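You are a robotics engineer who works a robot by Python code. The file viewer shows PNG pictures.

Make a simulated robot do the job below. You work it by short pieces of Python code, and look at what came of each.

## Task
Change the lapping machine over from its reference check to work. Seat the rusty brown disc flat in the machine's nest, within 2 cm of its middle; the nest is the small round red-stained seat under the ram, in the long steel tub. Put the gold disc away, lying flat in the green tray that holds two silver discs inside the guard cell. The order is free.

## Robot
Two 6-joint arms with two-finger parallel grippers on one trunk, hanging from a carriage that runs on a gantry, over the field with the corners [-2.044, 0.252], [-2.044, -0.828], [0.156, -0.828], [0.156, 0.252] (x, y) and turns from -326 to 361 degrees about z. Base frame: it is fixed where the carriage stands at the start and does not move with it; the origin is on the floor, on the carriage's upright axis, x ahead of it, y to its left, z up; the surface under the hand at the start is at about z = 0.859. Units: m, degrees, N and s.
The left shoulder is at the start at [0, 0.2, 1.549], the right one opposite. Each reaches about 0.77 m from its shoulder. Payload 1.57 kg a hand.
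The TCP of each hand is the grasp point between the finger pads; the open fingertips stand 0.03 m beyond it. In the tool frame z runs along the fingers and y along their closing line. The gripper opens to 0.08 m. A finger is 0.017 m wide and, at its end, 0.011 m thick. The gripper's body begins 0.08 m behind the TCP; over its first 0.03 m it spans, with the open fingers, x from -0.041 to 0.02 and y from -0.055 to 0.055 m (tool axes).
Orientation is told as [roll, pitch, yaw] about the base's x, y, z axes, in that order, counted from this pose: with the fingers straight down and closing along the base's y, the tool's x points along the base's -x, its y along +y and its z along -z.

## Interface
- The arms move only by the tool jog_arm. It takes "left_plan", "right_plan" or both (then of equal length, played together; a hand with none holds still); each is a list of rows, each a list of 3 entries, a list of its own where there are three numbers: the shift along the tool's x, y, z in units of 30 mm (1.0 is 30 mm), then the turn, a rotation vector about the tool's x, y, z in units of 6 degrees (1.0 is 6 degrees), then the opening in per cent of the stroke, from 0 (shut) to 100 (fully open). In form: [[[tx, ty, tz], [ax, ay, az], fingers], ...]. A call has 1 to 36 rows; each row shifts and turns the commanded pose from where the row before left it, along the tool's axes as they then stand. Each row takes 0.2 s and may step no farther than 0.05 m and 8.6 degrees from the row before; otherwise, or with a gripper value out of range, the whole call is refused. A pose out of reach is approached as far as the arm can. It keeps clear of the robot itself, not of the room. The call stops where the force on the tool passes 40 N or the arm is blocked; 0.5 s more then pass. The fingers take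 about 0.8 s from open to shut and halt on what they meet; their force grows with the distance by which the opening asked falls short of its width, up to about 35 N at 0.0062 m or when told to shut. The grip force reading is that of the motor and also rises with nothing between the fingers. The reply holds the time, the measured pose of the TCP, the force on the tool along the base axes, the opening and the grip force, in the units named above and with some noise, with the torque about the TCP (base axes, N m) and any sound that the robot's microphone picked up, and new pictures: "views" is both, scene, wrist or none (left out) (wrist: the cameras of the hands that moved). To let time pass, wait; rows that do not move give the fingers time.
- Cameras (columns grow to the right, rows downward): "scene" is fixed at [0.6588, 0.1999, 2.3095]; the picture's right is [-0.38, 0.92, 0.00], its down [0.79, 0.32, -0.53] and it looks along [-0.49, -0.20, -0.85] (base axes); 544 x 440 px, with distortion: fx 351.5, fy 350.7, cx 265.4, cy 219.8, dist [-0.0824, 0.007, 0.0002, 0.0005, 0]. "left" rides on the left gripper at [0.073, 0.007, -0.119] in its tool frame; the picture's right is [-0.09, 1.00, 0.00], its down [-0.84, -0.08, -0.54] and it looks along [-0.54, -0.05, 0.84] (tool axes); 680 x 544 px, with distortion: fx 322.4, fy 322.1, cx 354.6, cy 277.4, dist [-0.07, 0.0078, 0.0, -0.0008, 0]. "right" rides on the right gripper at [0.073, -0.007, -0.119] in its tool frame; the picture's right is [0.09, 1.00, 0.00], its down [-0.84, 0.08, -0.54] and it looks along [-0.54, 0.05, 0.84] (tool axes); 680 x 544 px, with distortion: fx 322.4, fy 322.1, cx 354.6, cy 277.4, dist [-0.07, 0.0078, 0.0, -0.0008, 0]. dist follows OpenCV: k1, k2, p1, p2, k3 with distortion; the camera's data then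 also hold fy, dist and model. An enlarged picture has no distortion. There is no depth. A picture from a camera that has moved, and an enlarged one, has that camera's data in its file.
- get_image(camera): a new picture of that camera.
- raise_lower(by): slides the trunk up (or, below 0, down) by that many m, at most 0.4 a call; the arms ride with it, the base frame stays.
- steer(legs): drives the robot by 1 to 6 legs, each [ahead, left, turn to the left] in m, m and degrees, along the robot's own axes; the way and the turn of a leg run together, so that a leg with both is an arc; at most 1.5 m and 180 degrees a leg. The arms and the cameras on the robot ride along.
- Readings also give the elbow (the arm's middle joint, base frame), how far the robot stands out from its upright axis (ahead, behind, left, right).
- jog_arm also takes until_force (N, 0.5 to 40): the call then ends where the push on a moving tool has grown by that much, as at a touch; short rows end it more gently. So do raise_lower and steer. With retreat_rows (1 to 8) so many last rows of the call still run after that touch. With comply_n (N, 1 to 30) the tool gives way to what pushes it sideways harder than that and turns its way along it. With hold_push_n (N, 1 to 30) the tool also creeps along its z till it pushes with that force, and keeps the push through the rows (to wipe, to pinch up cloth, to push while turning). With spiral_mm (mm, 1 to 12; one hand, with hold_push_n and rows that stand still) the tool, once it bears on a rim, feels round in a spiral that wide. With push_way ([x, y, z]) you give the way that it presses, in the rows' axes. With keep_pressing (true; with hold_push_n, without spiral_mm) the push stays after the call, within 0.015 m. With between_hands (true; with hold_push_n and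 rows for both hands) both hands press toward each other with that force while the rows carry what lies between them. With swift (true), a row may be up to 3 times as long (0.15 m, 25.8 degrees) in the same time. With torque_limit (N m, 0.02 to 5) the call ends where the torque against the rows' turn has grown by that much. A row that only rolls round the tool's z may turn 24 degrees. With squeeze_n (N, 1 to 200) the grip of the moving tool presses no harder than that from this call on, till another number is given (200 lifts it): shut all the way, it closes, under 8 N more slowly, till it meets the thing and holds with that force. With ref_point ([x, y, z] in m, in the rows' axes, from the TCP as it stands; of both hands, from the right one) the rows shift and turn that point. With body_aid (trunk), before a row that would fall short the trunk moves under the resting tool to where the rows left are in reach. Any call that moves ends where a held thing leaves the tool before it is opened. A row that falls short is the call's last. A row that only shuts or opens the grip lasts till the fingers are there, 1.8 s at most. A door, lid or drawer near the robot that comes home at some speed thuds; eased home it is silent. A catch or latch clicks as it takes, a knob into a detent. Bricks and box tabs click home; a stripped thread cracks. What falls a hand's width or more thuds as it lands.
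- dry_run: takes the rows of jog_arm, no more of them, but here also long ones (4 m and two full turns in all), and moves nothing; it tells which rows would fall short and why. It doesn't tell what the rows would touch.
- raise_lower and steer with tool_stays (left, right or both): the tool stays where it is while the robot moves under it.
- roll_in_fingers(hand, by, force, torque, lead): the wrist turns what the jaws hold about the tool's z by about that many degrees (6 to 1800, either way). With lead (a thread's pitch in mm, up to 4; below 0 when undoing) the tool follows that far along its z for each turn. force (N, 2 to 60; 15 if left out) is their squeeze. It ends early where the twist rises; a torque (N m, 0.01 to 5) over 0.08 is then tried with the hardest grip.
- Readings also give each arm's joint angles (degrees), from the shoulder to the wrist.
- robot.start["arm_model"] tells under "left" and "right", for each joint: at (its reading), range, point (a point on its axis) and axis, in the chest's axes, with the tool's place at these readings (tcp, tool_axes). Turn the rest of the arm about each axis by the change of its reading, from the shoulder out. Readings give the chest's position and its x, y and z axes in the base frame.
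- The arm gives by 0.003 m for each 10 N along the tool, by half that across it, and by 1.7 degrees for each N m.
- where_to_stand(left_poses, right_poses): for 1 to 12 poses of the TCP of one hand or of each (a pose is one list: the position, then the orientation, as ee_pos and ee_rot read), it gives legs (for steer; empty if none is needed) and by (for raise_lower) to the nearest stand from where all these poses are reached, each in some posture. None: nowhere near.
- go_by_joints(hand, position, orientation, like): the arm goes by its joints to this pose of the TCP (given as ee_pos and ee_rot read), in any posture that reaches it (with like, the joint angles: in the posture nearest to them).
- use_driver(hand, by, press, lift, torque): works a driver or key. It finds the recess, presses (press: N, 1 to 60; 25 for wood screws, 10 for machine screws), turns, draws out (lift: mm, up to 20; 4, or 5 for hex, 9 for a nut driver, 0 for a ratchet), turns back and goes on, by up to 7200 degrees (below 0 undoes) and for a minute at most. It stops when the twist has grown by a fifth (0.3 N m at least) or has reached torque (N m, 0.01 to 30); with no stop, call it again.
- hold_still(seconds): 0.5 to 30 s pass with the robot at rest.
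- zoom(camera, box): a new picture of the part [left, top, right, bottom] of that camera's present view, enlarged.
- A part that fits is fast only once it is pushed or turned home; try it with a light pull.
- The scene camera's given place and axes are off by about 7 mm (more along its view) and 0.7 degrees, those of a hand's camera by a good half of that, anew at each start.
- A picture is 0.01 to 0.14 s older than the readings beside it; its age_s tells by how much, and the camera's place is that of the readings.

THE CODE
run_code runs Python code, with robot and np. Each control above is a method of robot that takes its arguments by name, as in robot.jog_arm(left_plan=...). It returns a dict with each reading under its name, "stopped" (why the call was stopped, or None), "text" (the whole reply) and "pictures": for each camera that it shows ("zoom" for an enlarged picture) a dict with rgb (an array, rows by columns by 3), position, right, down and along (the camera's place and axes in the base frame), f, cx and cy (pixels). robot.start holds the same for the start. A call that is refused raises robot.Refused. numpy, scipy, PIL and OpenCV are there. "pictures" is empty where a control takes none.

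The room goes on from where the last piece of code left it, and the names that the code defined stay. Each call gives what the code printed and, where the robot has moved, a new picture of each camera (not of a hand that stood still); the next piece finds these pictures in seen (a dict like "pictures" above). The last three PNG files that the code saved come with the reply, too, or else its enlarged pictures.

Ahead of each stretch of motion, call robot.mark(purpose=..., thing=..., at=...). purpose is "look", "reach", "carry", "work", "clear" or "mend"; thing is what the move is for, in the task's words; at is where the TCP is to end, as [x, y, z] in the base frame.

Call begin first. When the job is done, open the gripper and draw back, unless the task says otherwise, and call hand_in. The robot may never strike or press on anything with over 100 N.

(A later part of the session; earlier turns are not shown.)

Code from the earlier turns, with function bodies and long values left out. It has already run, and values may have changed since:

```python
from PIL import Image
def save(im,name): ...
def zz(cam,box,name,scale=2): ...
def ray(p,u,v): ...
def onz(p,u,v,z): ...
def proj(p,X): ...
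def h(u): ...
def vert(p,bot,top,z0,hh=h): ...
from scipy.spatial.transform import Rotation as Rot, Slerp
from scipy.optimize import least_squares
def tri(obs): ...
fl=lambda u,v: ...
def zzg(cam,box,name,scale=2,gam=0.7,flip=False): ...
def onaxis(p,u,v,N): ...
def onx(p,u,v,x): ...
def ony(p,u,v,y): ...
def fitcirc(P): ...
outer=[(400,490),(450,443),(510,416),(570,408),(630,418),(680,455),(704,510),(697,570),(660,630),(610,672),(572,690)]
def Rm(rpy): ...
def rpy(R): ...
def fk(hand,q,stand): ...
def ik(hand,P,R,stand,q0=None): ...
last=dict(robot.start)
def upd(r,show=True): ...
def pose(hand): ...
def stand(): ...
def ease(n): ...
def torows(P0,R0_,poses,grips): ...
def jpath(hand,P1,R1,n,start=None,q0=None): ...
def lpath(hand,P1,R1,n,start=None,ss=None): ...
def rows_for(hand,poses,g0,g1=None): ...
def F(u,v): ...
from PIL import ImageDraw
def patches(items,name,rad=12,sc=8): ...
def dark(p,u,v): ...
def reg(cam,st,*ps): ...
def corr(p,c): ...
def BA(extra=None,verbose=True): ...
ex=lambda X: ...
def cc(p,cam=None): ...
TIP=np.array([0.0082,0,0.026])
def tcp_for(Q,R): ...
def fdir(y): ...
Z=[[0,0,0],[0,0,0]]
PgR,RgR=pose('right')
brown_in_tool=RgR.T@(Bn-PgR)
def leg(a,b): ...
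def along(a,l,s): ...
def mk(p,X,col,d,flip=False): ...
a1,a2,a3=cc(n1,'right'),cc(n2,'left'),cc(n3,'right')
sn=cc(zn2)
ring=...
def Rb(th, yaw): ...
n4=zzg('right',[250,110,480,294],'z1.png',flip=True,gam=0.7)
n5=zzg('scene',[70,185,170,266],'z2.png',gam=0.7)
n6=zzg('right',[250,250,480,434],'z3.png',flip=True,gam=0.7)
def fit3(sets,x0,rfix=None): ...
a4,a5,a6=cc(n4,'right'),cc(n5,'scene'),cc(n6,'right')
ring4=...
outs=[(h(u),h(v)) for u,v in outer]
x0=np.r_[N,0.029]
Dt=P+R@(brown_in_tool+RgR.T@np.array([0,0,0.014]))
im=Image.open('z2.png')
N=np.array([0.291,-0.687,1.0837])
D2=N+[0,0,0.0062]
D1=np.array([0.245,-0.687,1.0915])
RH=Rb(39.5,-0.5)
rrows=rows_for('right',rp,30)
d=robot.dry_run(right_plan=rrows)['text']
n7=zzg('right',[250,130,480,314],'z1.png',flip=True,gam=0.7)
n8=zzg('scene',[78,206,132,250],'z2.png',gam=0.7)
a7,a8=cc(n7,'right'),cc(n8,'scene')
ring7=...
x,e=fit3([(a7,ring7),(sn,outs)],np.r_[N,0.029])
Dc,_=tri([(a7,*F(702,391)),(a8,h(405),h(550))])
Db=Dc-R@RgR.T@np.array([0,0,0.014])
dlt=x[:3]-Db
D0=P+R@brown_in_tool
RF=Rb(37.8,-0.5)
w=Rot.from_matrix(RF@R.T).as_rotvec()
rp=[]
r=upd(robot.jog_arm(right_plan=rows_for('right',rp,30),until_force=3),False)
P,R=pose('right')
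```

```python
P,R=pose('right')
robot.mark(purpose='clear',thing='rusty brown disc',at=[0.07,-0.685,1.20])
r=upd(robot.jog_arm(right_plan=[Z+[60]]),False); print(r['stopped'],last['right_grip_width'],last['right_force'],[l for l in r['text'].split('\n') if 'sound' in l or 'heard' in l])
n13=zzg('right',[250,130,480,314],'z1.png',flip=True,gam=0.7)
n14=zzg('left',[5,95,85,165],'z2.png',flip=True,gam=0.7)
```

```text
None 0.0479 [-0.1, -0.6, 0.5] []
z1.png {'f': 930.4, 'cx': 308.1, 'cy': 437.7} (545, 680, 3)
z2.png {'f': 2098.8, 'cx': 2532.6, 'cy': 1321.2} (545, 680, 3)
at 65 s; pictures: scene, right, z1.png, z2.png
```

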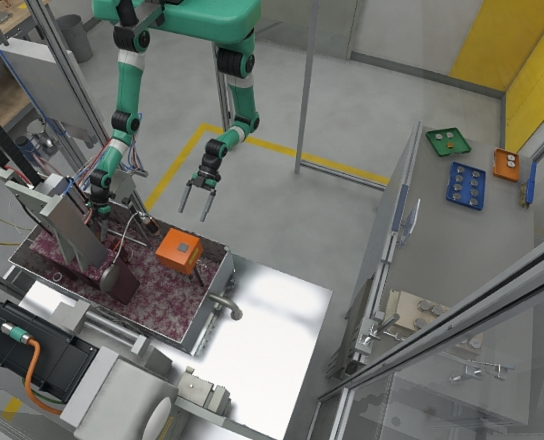

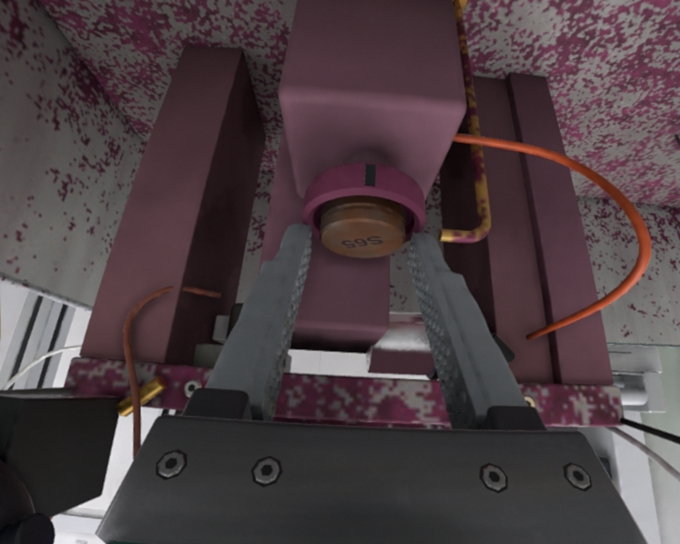

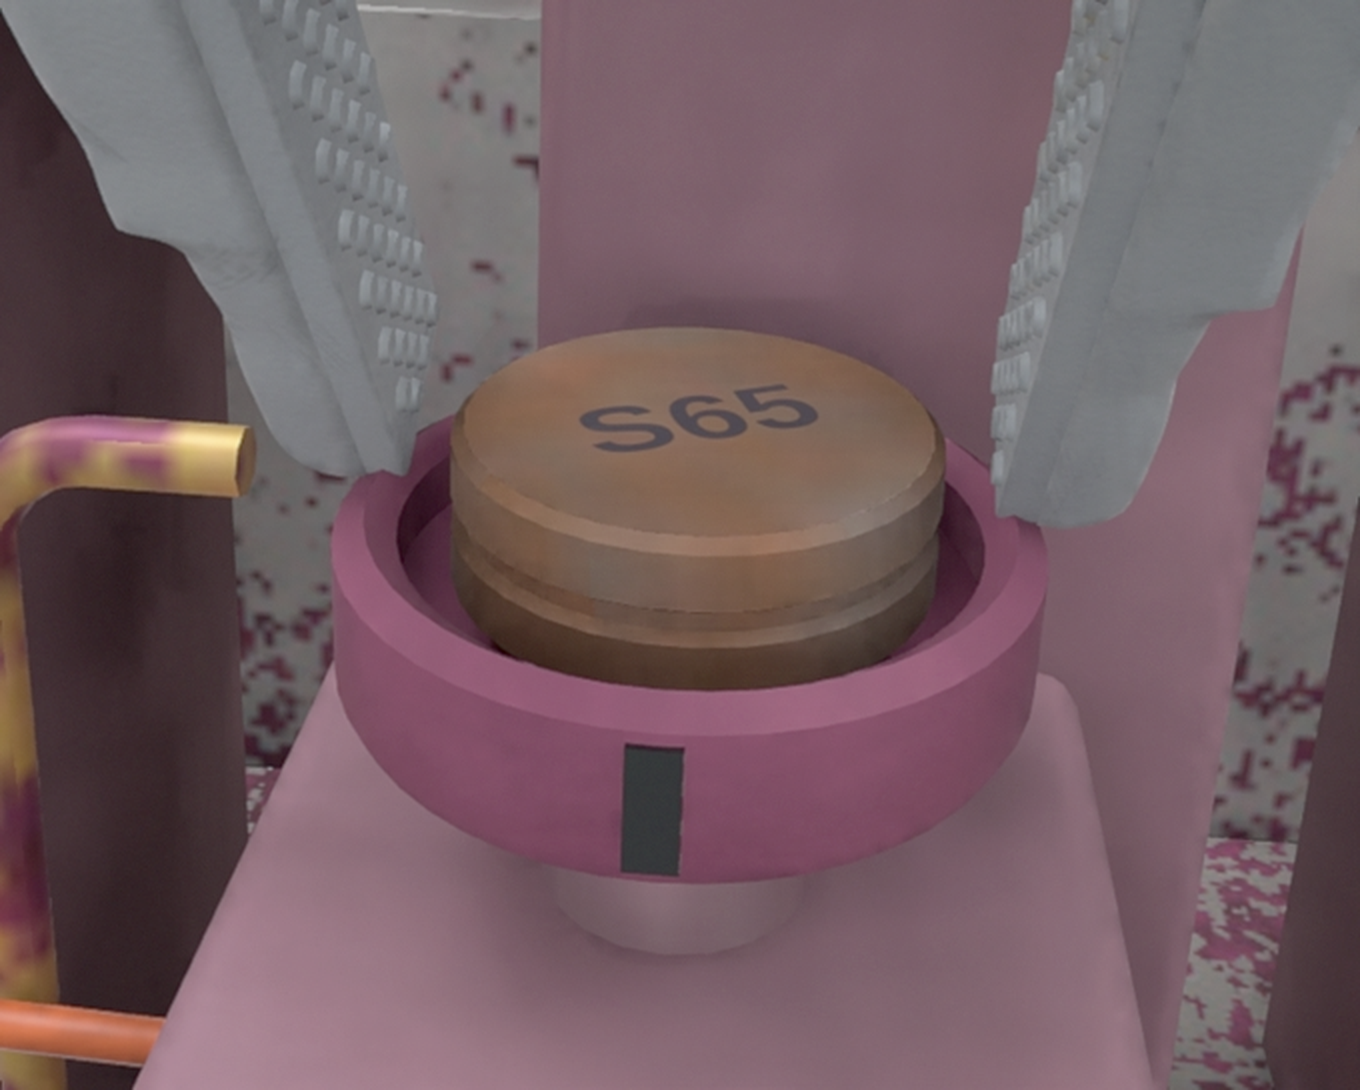

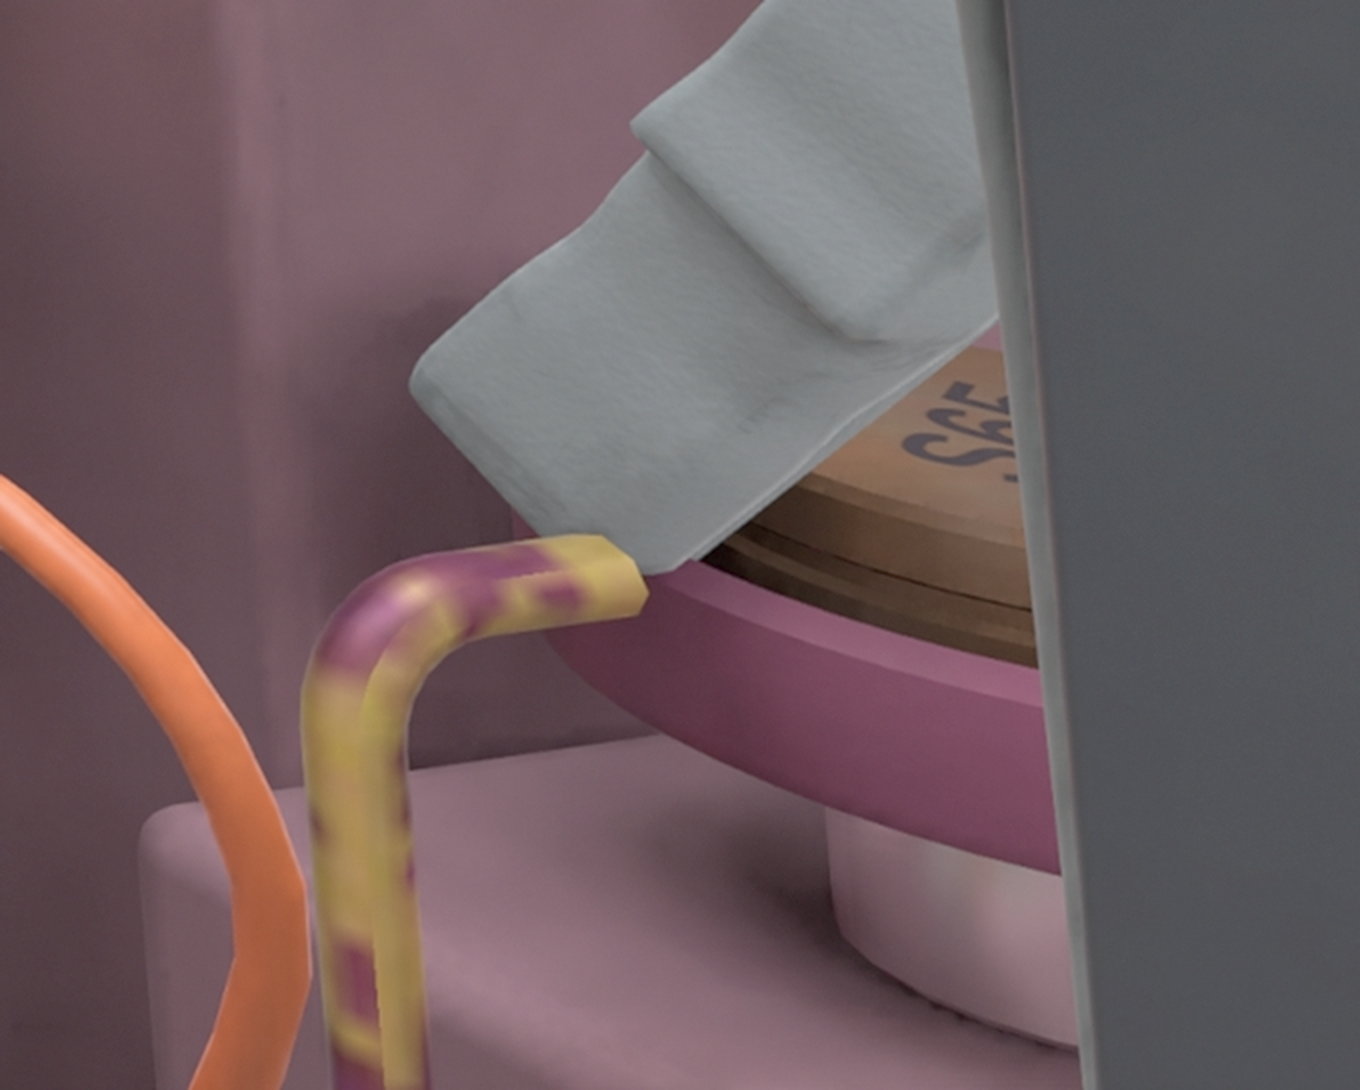

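```python
st=stand(); pf,rf,_=fk('right',[0,-23,0,128,0,-53,0],st)
P,R=pose('right'); D0=P+R@TIP; D2=pf+rf@TIP; D1=D0+[-0.04,0,0.034]; w=Rot.from_matrix(rf@R.T).as_rotvec(); rp=[]; gs=[]
for s in ease(12):
    Rs=Rot.from_rotvec(w*s).as_matrix()@R; D=(1-s)**2*D0+2*s*(1-s)*D1+s*s*D2; p=D-Rs@TIP; rp.append((p,Rs))
    gs.append(float(np.clip(60+(D0[0]-D[0]-0.04)*500,60,100))); print(D,p+Rs@np.array([-0.041,0,-0.11]),ik('right',p,Rs,st),gs[-1])
rrows=torows(P,R,rp,gs); d=robot.dry_run(right_plan=rrows)['text'];print(d); assert 'every row' in d
robot.mark(purpose='clear',thing='rusty brown disc',at=pf.tolist())
r=upd(robot.jog_arm(right_plan=rrows))
f1=zzg('scene',[78,206,132,250],'z1.png',gam=0.7)
f2=zzg('right',[290,100,420,204],'z2.png',flip=True,gam=0.7)
f3=zzg('scene',[400,100,544,230],'z3.png',gam=0.9)
```

```text
[ 0.291  -0.6869  1.0845] [ 0.2461 -0.6865  1.2219] (array([  0.7,  27. ,   0. ,  48.5,   0.1, -37.4,  -0.1]), 0.0) 60.0
[ 0.2861 -0.6868  1.0885] [ 0.2393 -0.6865  1.2253] (array([  0.8,  24.5,   0. ,  53.3,   0.1, -39. ,  -0.2]), 0.0) 60.0
[ 0.2773 -0.6867  1.0952] [ 0.2277 -0.6864  1.231 ] (array([  0.8,  20.8,   0. ,  60.3,   0.2, -41.1,  -0.3]), 0.0) 60.0
[ 0.2642 -0.6865  1.1047] [ 0.2111 -0.6862  1.2392] (array([  0.8,  16.1,   0. ,  68.9,   0.3, -43.6,  -0.4]), 0.0) 60.0
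[ 0.2463 -0.686   1.1169] [ 0.1893 -0.6858  1.2499] (array([  0.8,  10.8,   0. ,  78.5,   0.4, -46.2,  -0.5]), 0.0) 63.17055549097423
[ 0.2239 -0.6854  1.1317] [ 0.1629 -0.6852  1.2628] (array([  0.8,   4.9,   0. ,  88.5,   0.4, -48.6,  -0.6]), 0.0) 74.35438341252143
[ 0.198  -0.6845  1.1482] [ 0.133  -0.6845  1.2774] (array([  0.7,  -1.2,   0. ,  98.4,   0.4, -50.6,  -0.6]), 0.0) 87.29943535337972
[ 0.1703 -0.6835  1.1655] [ 0.1016 -0.6836  1.2927] (array([  0.6,  -7.4,   0. , 107.8,   0.4, -52.1,  -0.5]), 0.0) 100.0
[ 0.1434 -0.6826  1.182 ] [ 0.0713 -0.6827  1.3074] (array([  0.5, -13.2,   0. , 115.9,   0.3, -53. ,  -0.4]), 0.0) 100.0
[ 0.1201 -0.6817  1.1961] [ 0.0455 -0.6819  1.32  ] (array([  0.3, -18.2,   0. , 122.3,   0.2, -53.2,  -0.3]), 0.0) 100.0
[ 0.1038 -0.681   1.2058] [ 0.0276 -0.6813  1.3287] (array([  0.1, -21.7,   0. , 126.5,   0.1, -53.1,  -0.1]), 0.0) 100.0
[ 0.0978 -0.6808  1.2094] [ 0.0209 -0.6811  1.3319] (array([  0., -23.,   0., 128.,   0., -53.,  -0.]), 0.0) 100.0
every row is in reach
time_s: 68.0
left_ee_pos: [0.125, -0.3001, 1.2716]
left_ee_rot: [-0.1, -57.9, -2.7]
left_force: [-0.2, 0.5, -0.6]
left_ft_torque: [-0.04, 0.01, -0.01]
left_grip_width: 0.0782
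left_finger_force: 0.0
left_joint angles: [-3.2, -16.0, 0.0, 128.2, -0.3, -54.3, 0.3]
left_elbow: [-0.2951, -0.2812, 1.334]
right_ee_pos: [0.0822, -0.6812, 1.2316]
right_ee_rot: [0.0, -51.4, -0.1]
right_force: [-0.1, -0.4, -0.7]
right_ft_torque: [-0.03, -0.02, -0.01]
right_grip_width: 0.08
right_finger_force: 0.0
right_joint angles: [-0.2, -22.6, 0.0, 128.3, -0.3, -54.3, 0.4]
right_elbow: [-0.3281, -0.6852, 1.3412]
right joints allow a turn about the tool's z of: [170.0, -170.0]
trunk travel left (down, up): [-0.633, 0.003]
robot x, y, heading: [-0.2424, -0.4841, 0.1]
stands out: [0.401, 0.141, 0.266, 0.263]
chest position: [-0.2438, -0.4823, 1.6337]
chest axes: [[1.0, 0.0031, 0.0], [-0.0031, 1.0, 0.0], [0.0, 0.0, 1.0]]
z1.png {'f': 3340.3, 'cx': 1827.5, 'cy': 140.5} (442, 544, 3)
z2.png {'f': 1623.9, 'cx': 337.3, 'cy': 916.8} (545, 680, 3)
z3.png {'f': 1115.6, 'cx': -416.4, 'cy': 407.4} (442, 544, 3)
at 68 s; pictures: scene, right, z1.png, z2.png, z3.png
```

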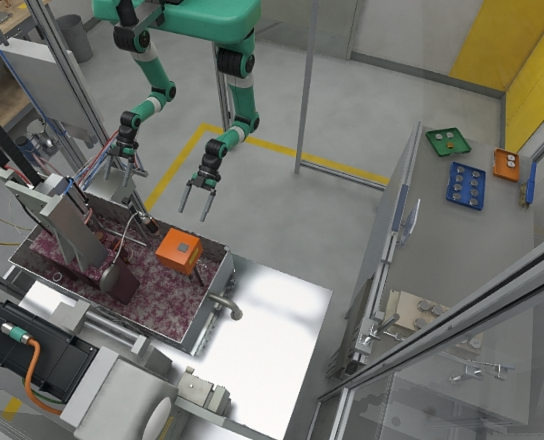

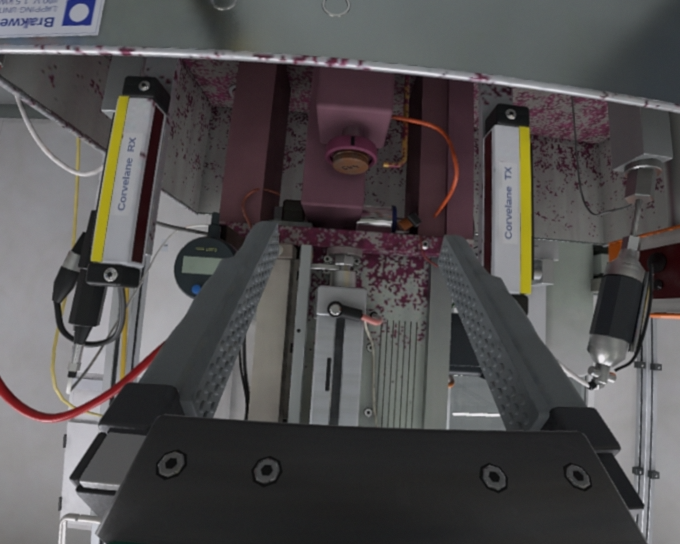

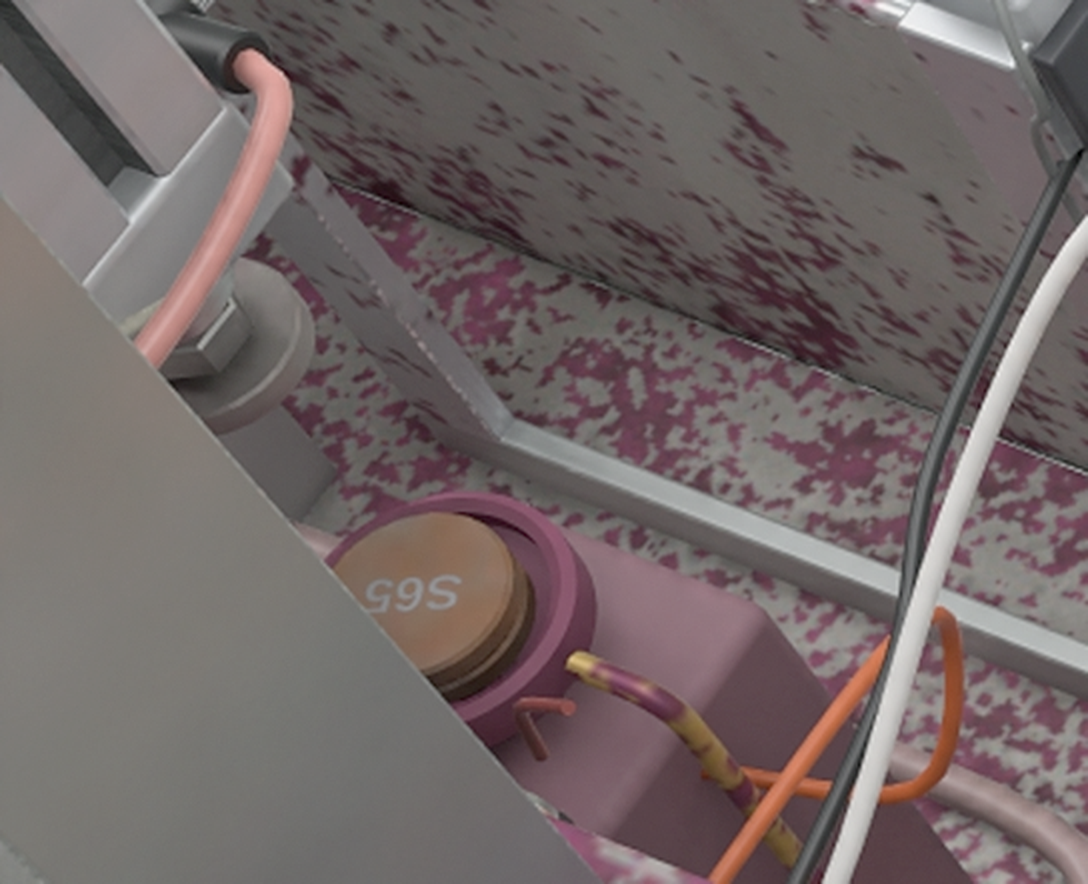

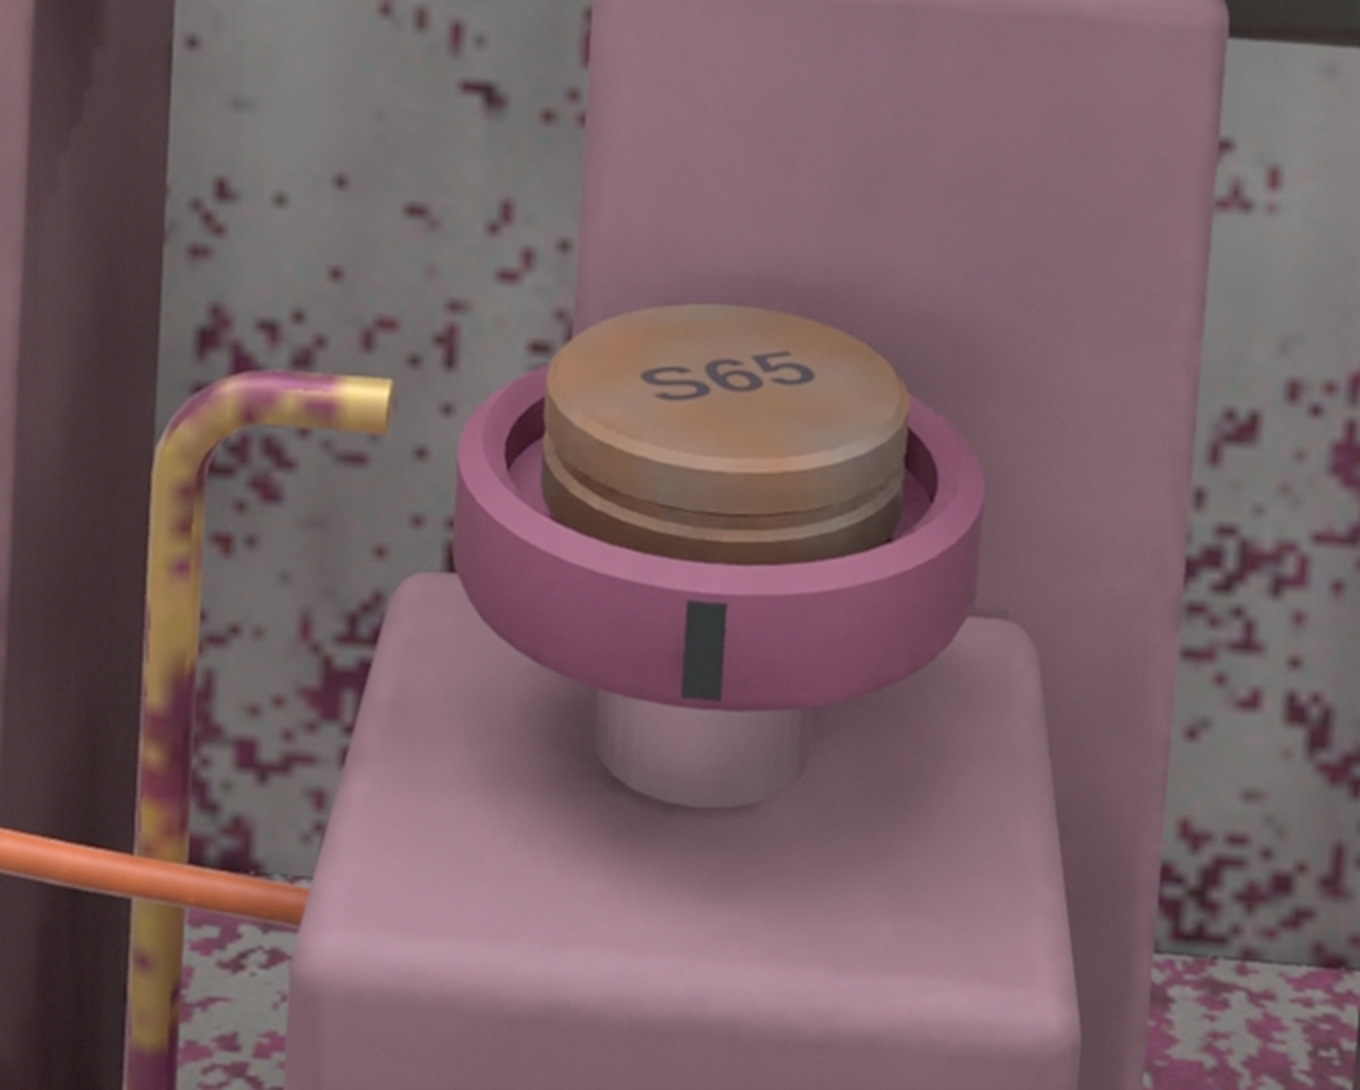

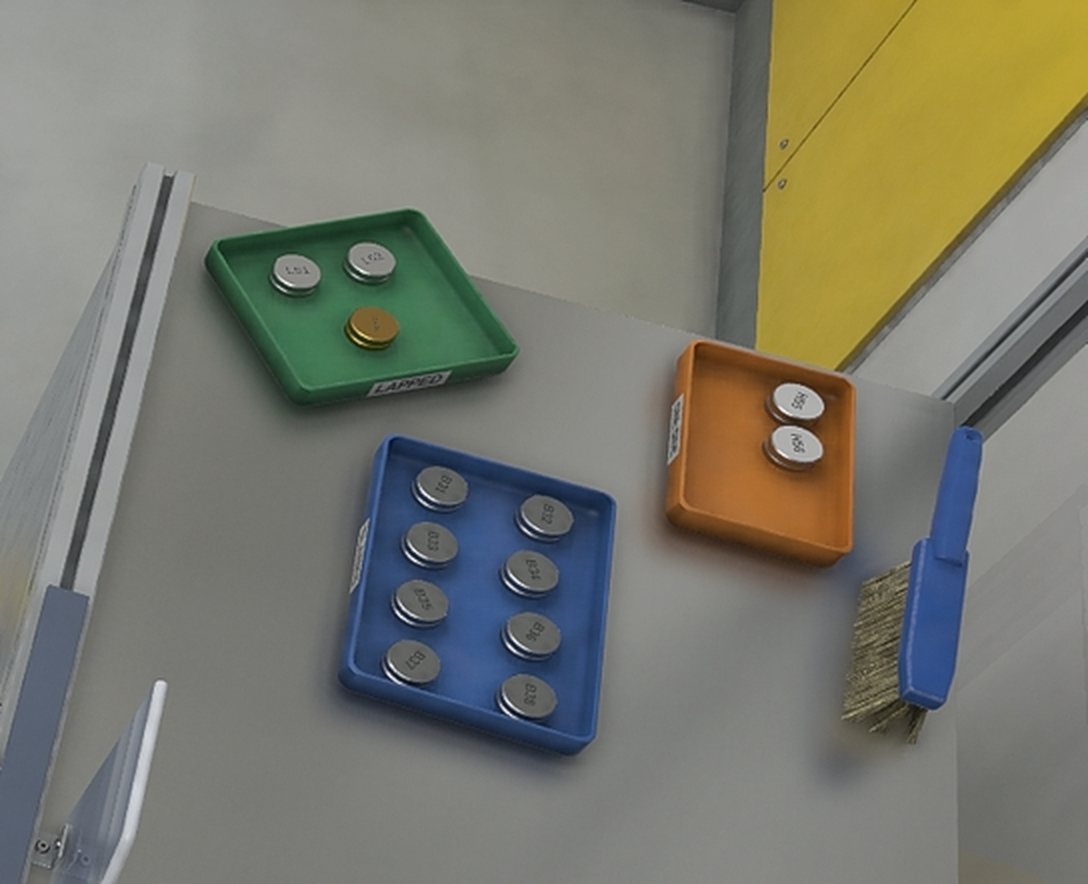

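Request:
hand_in()

```text
Handed in.
```

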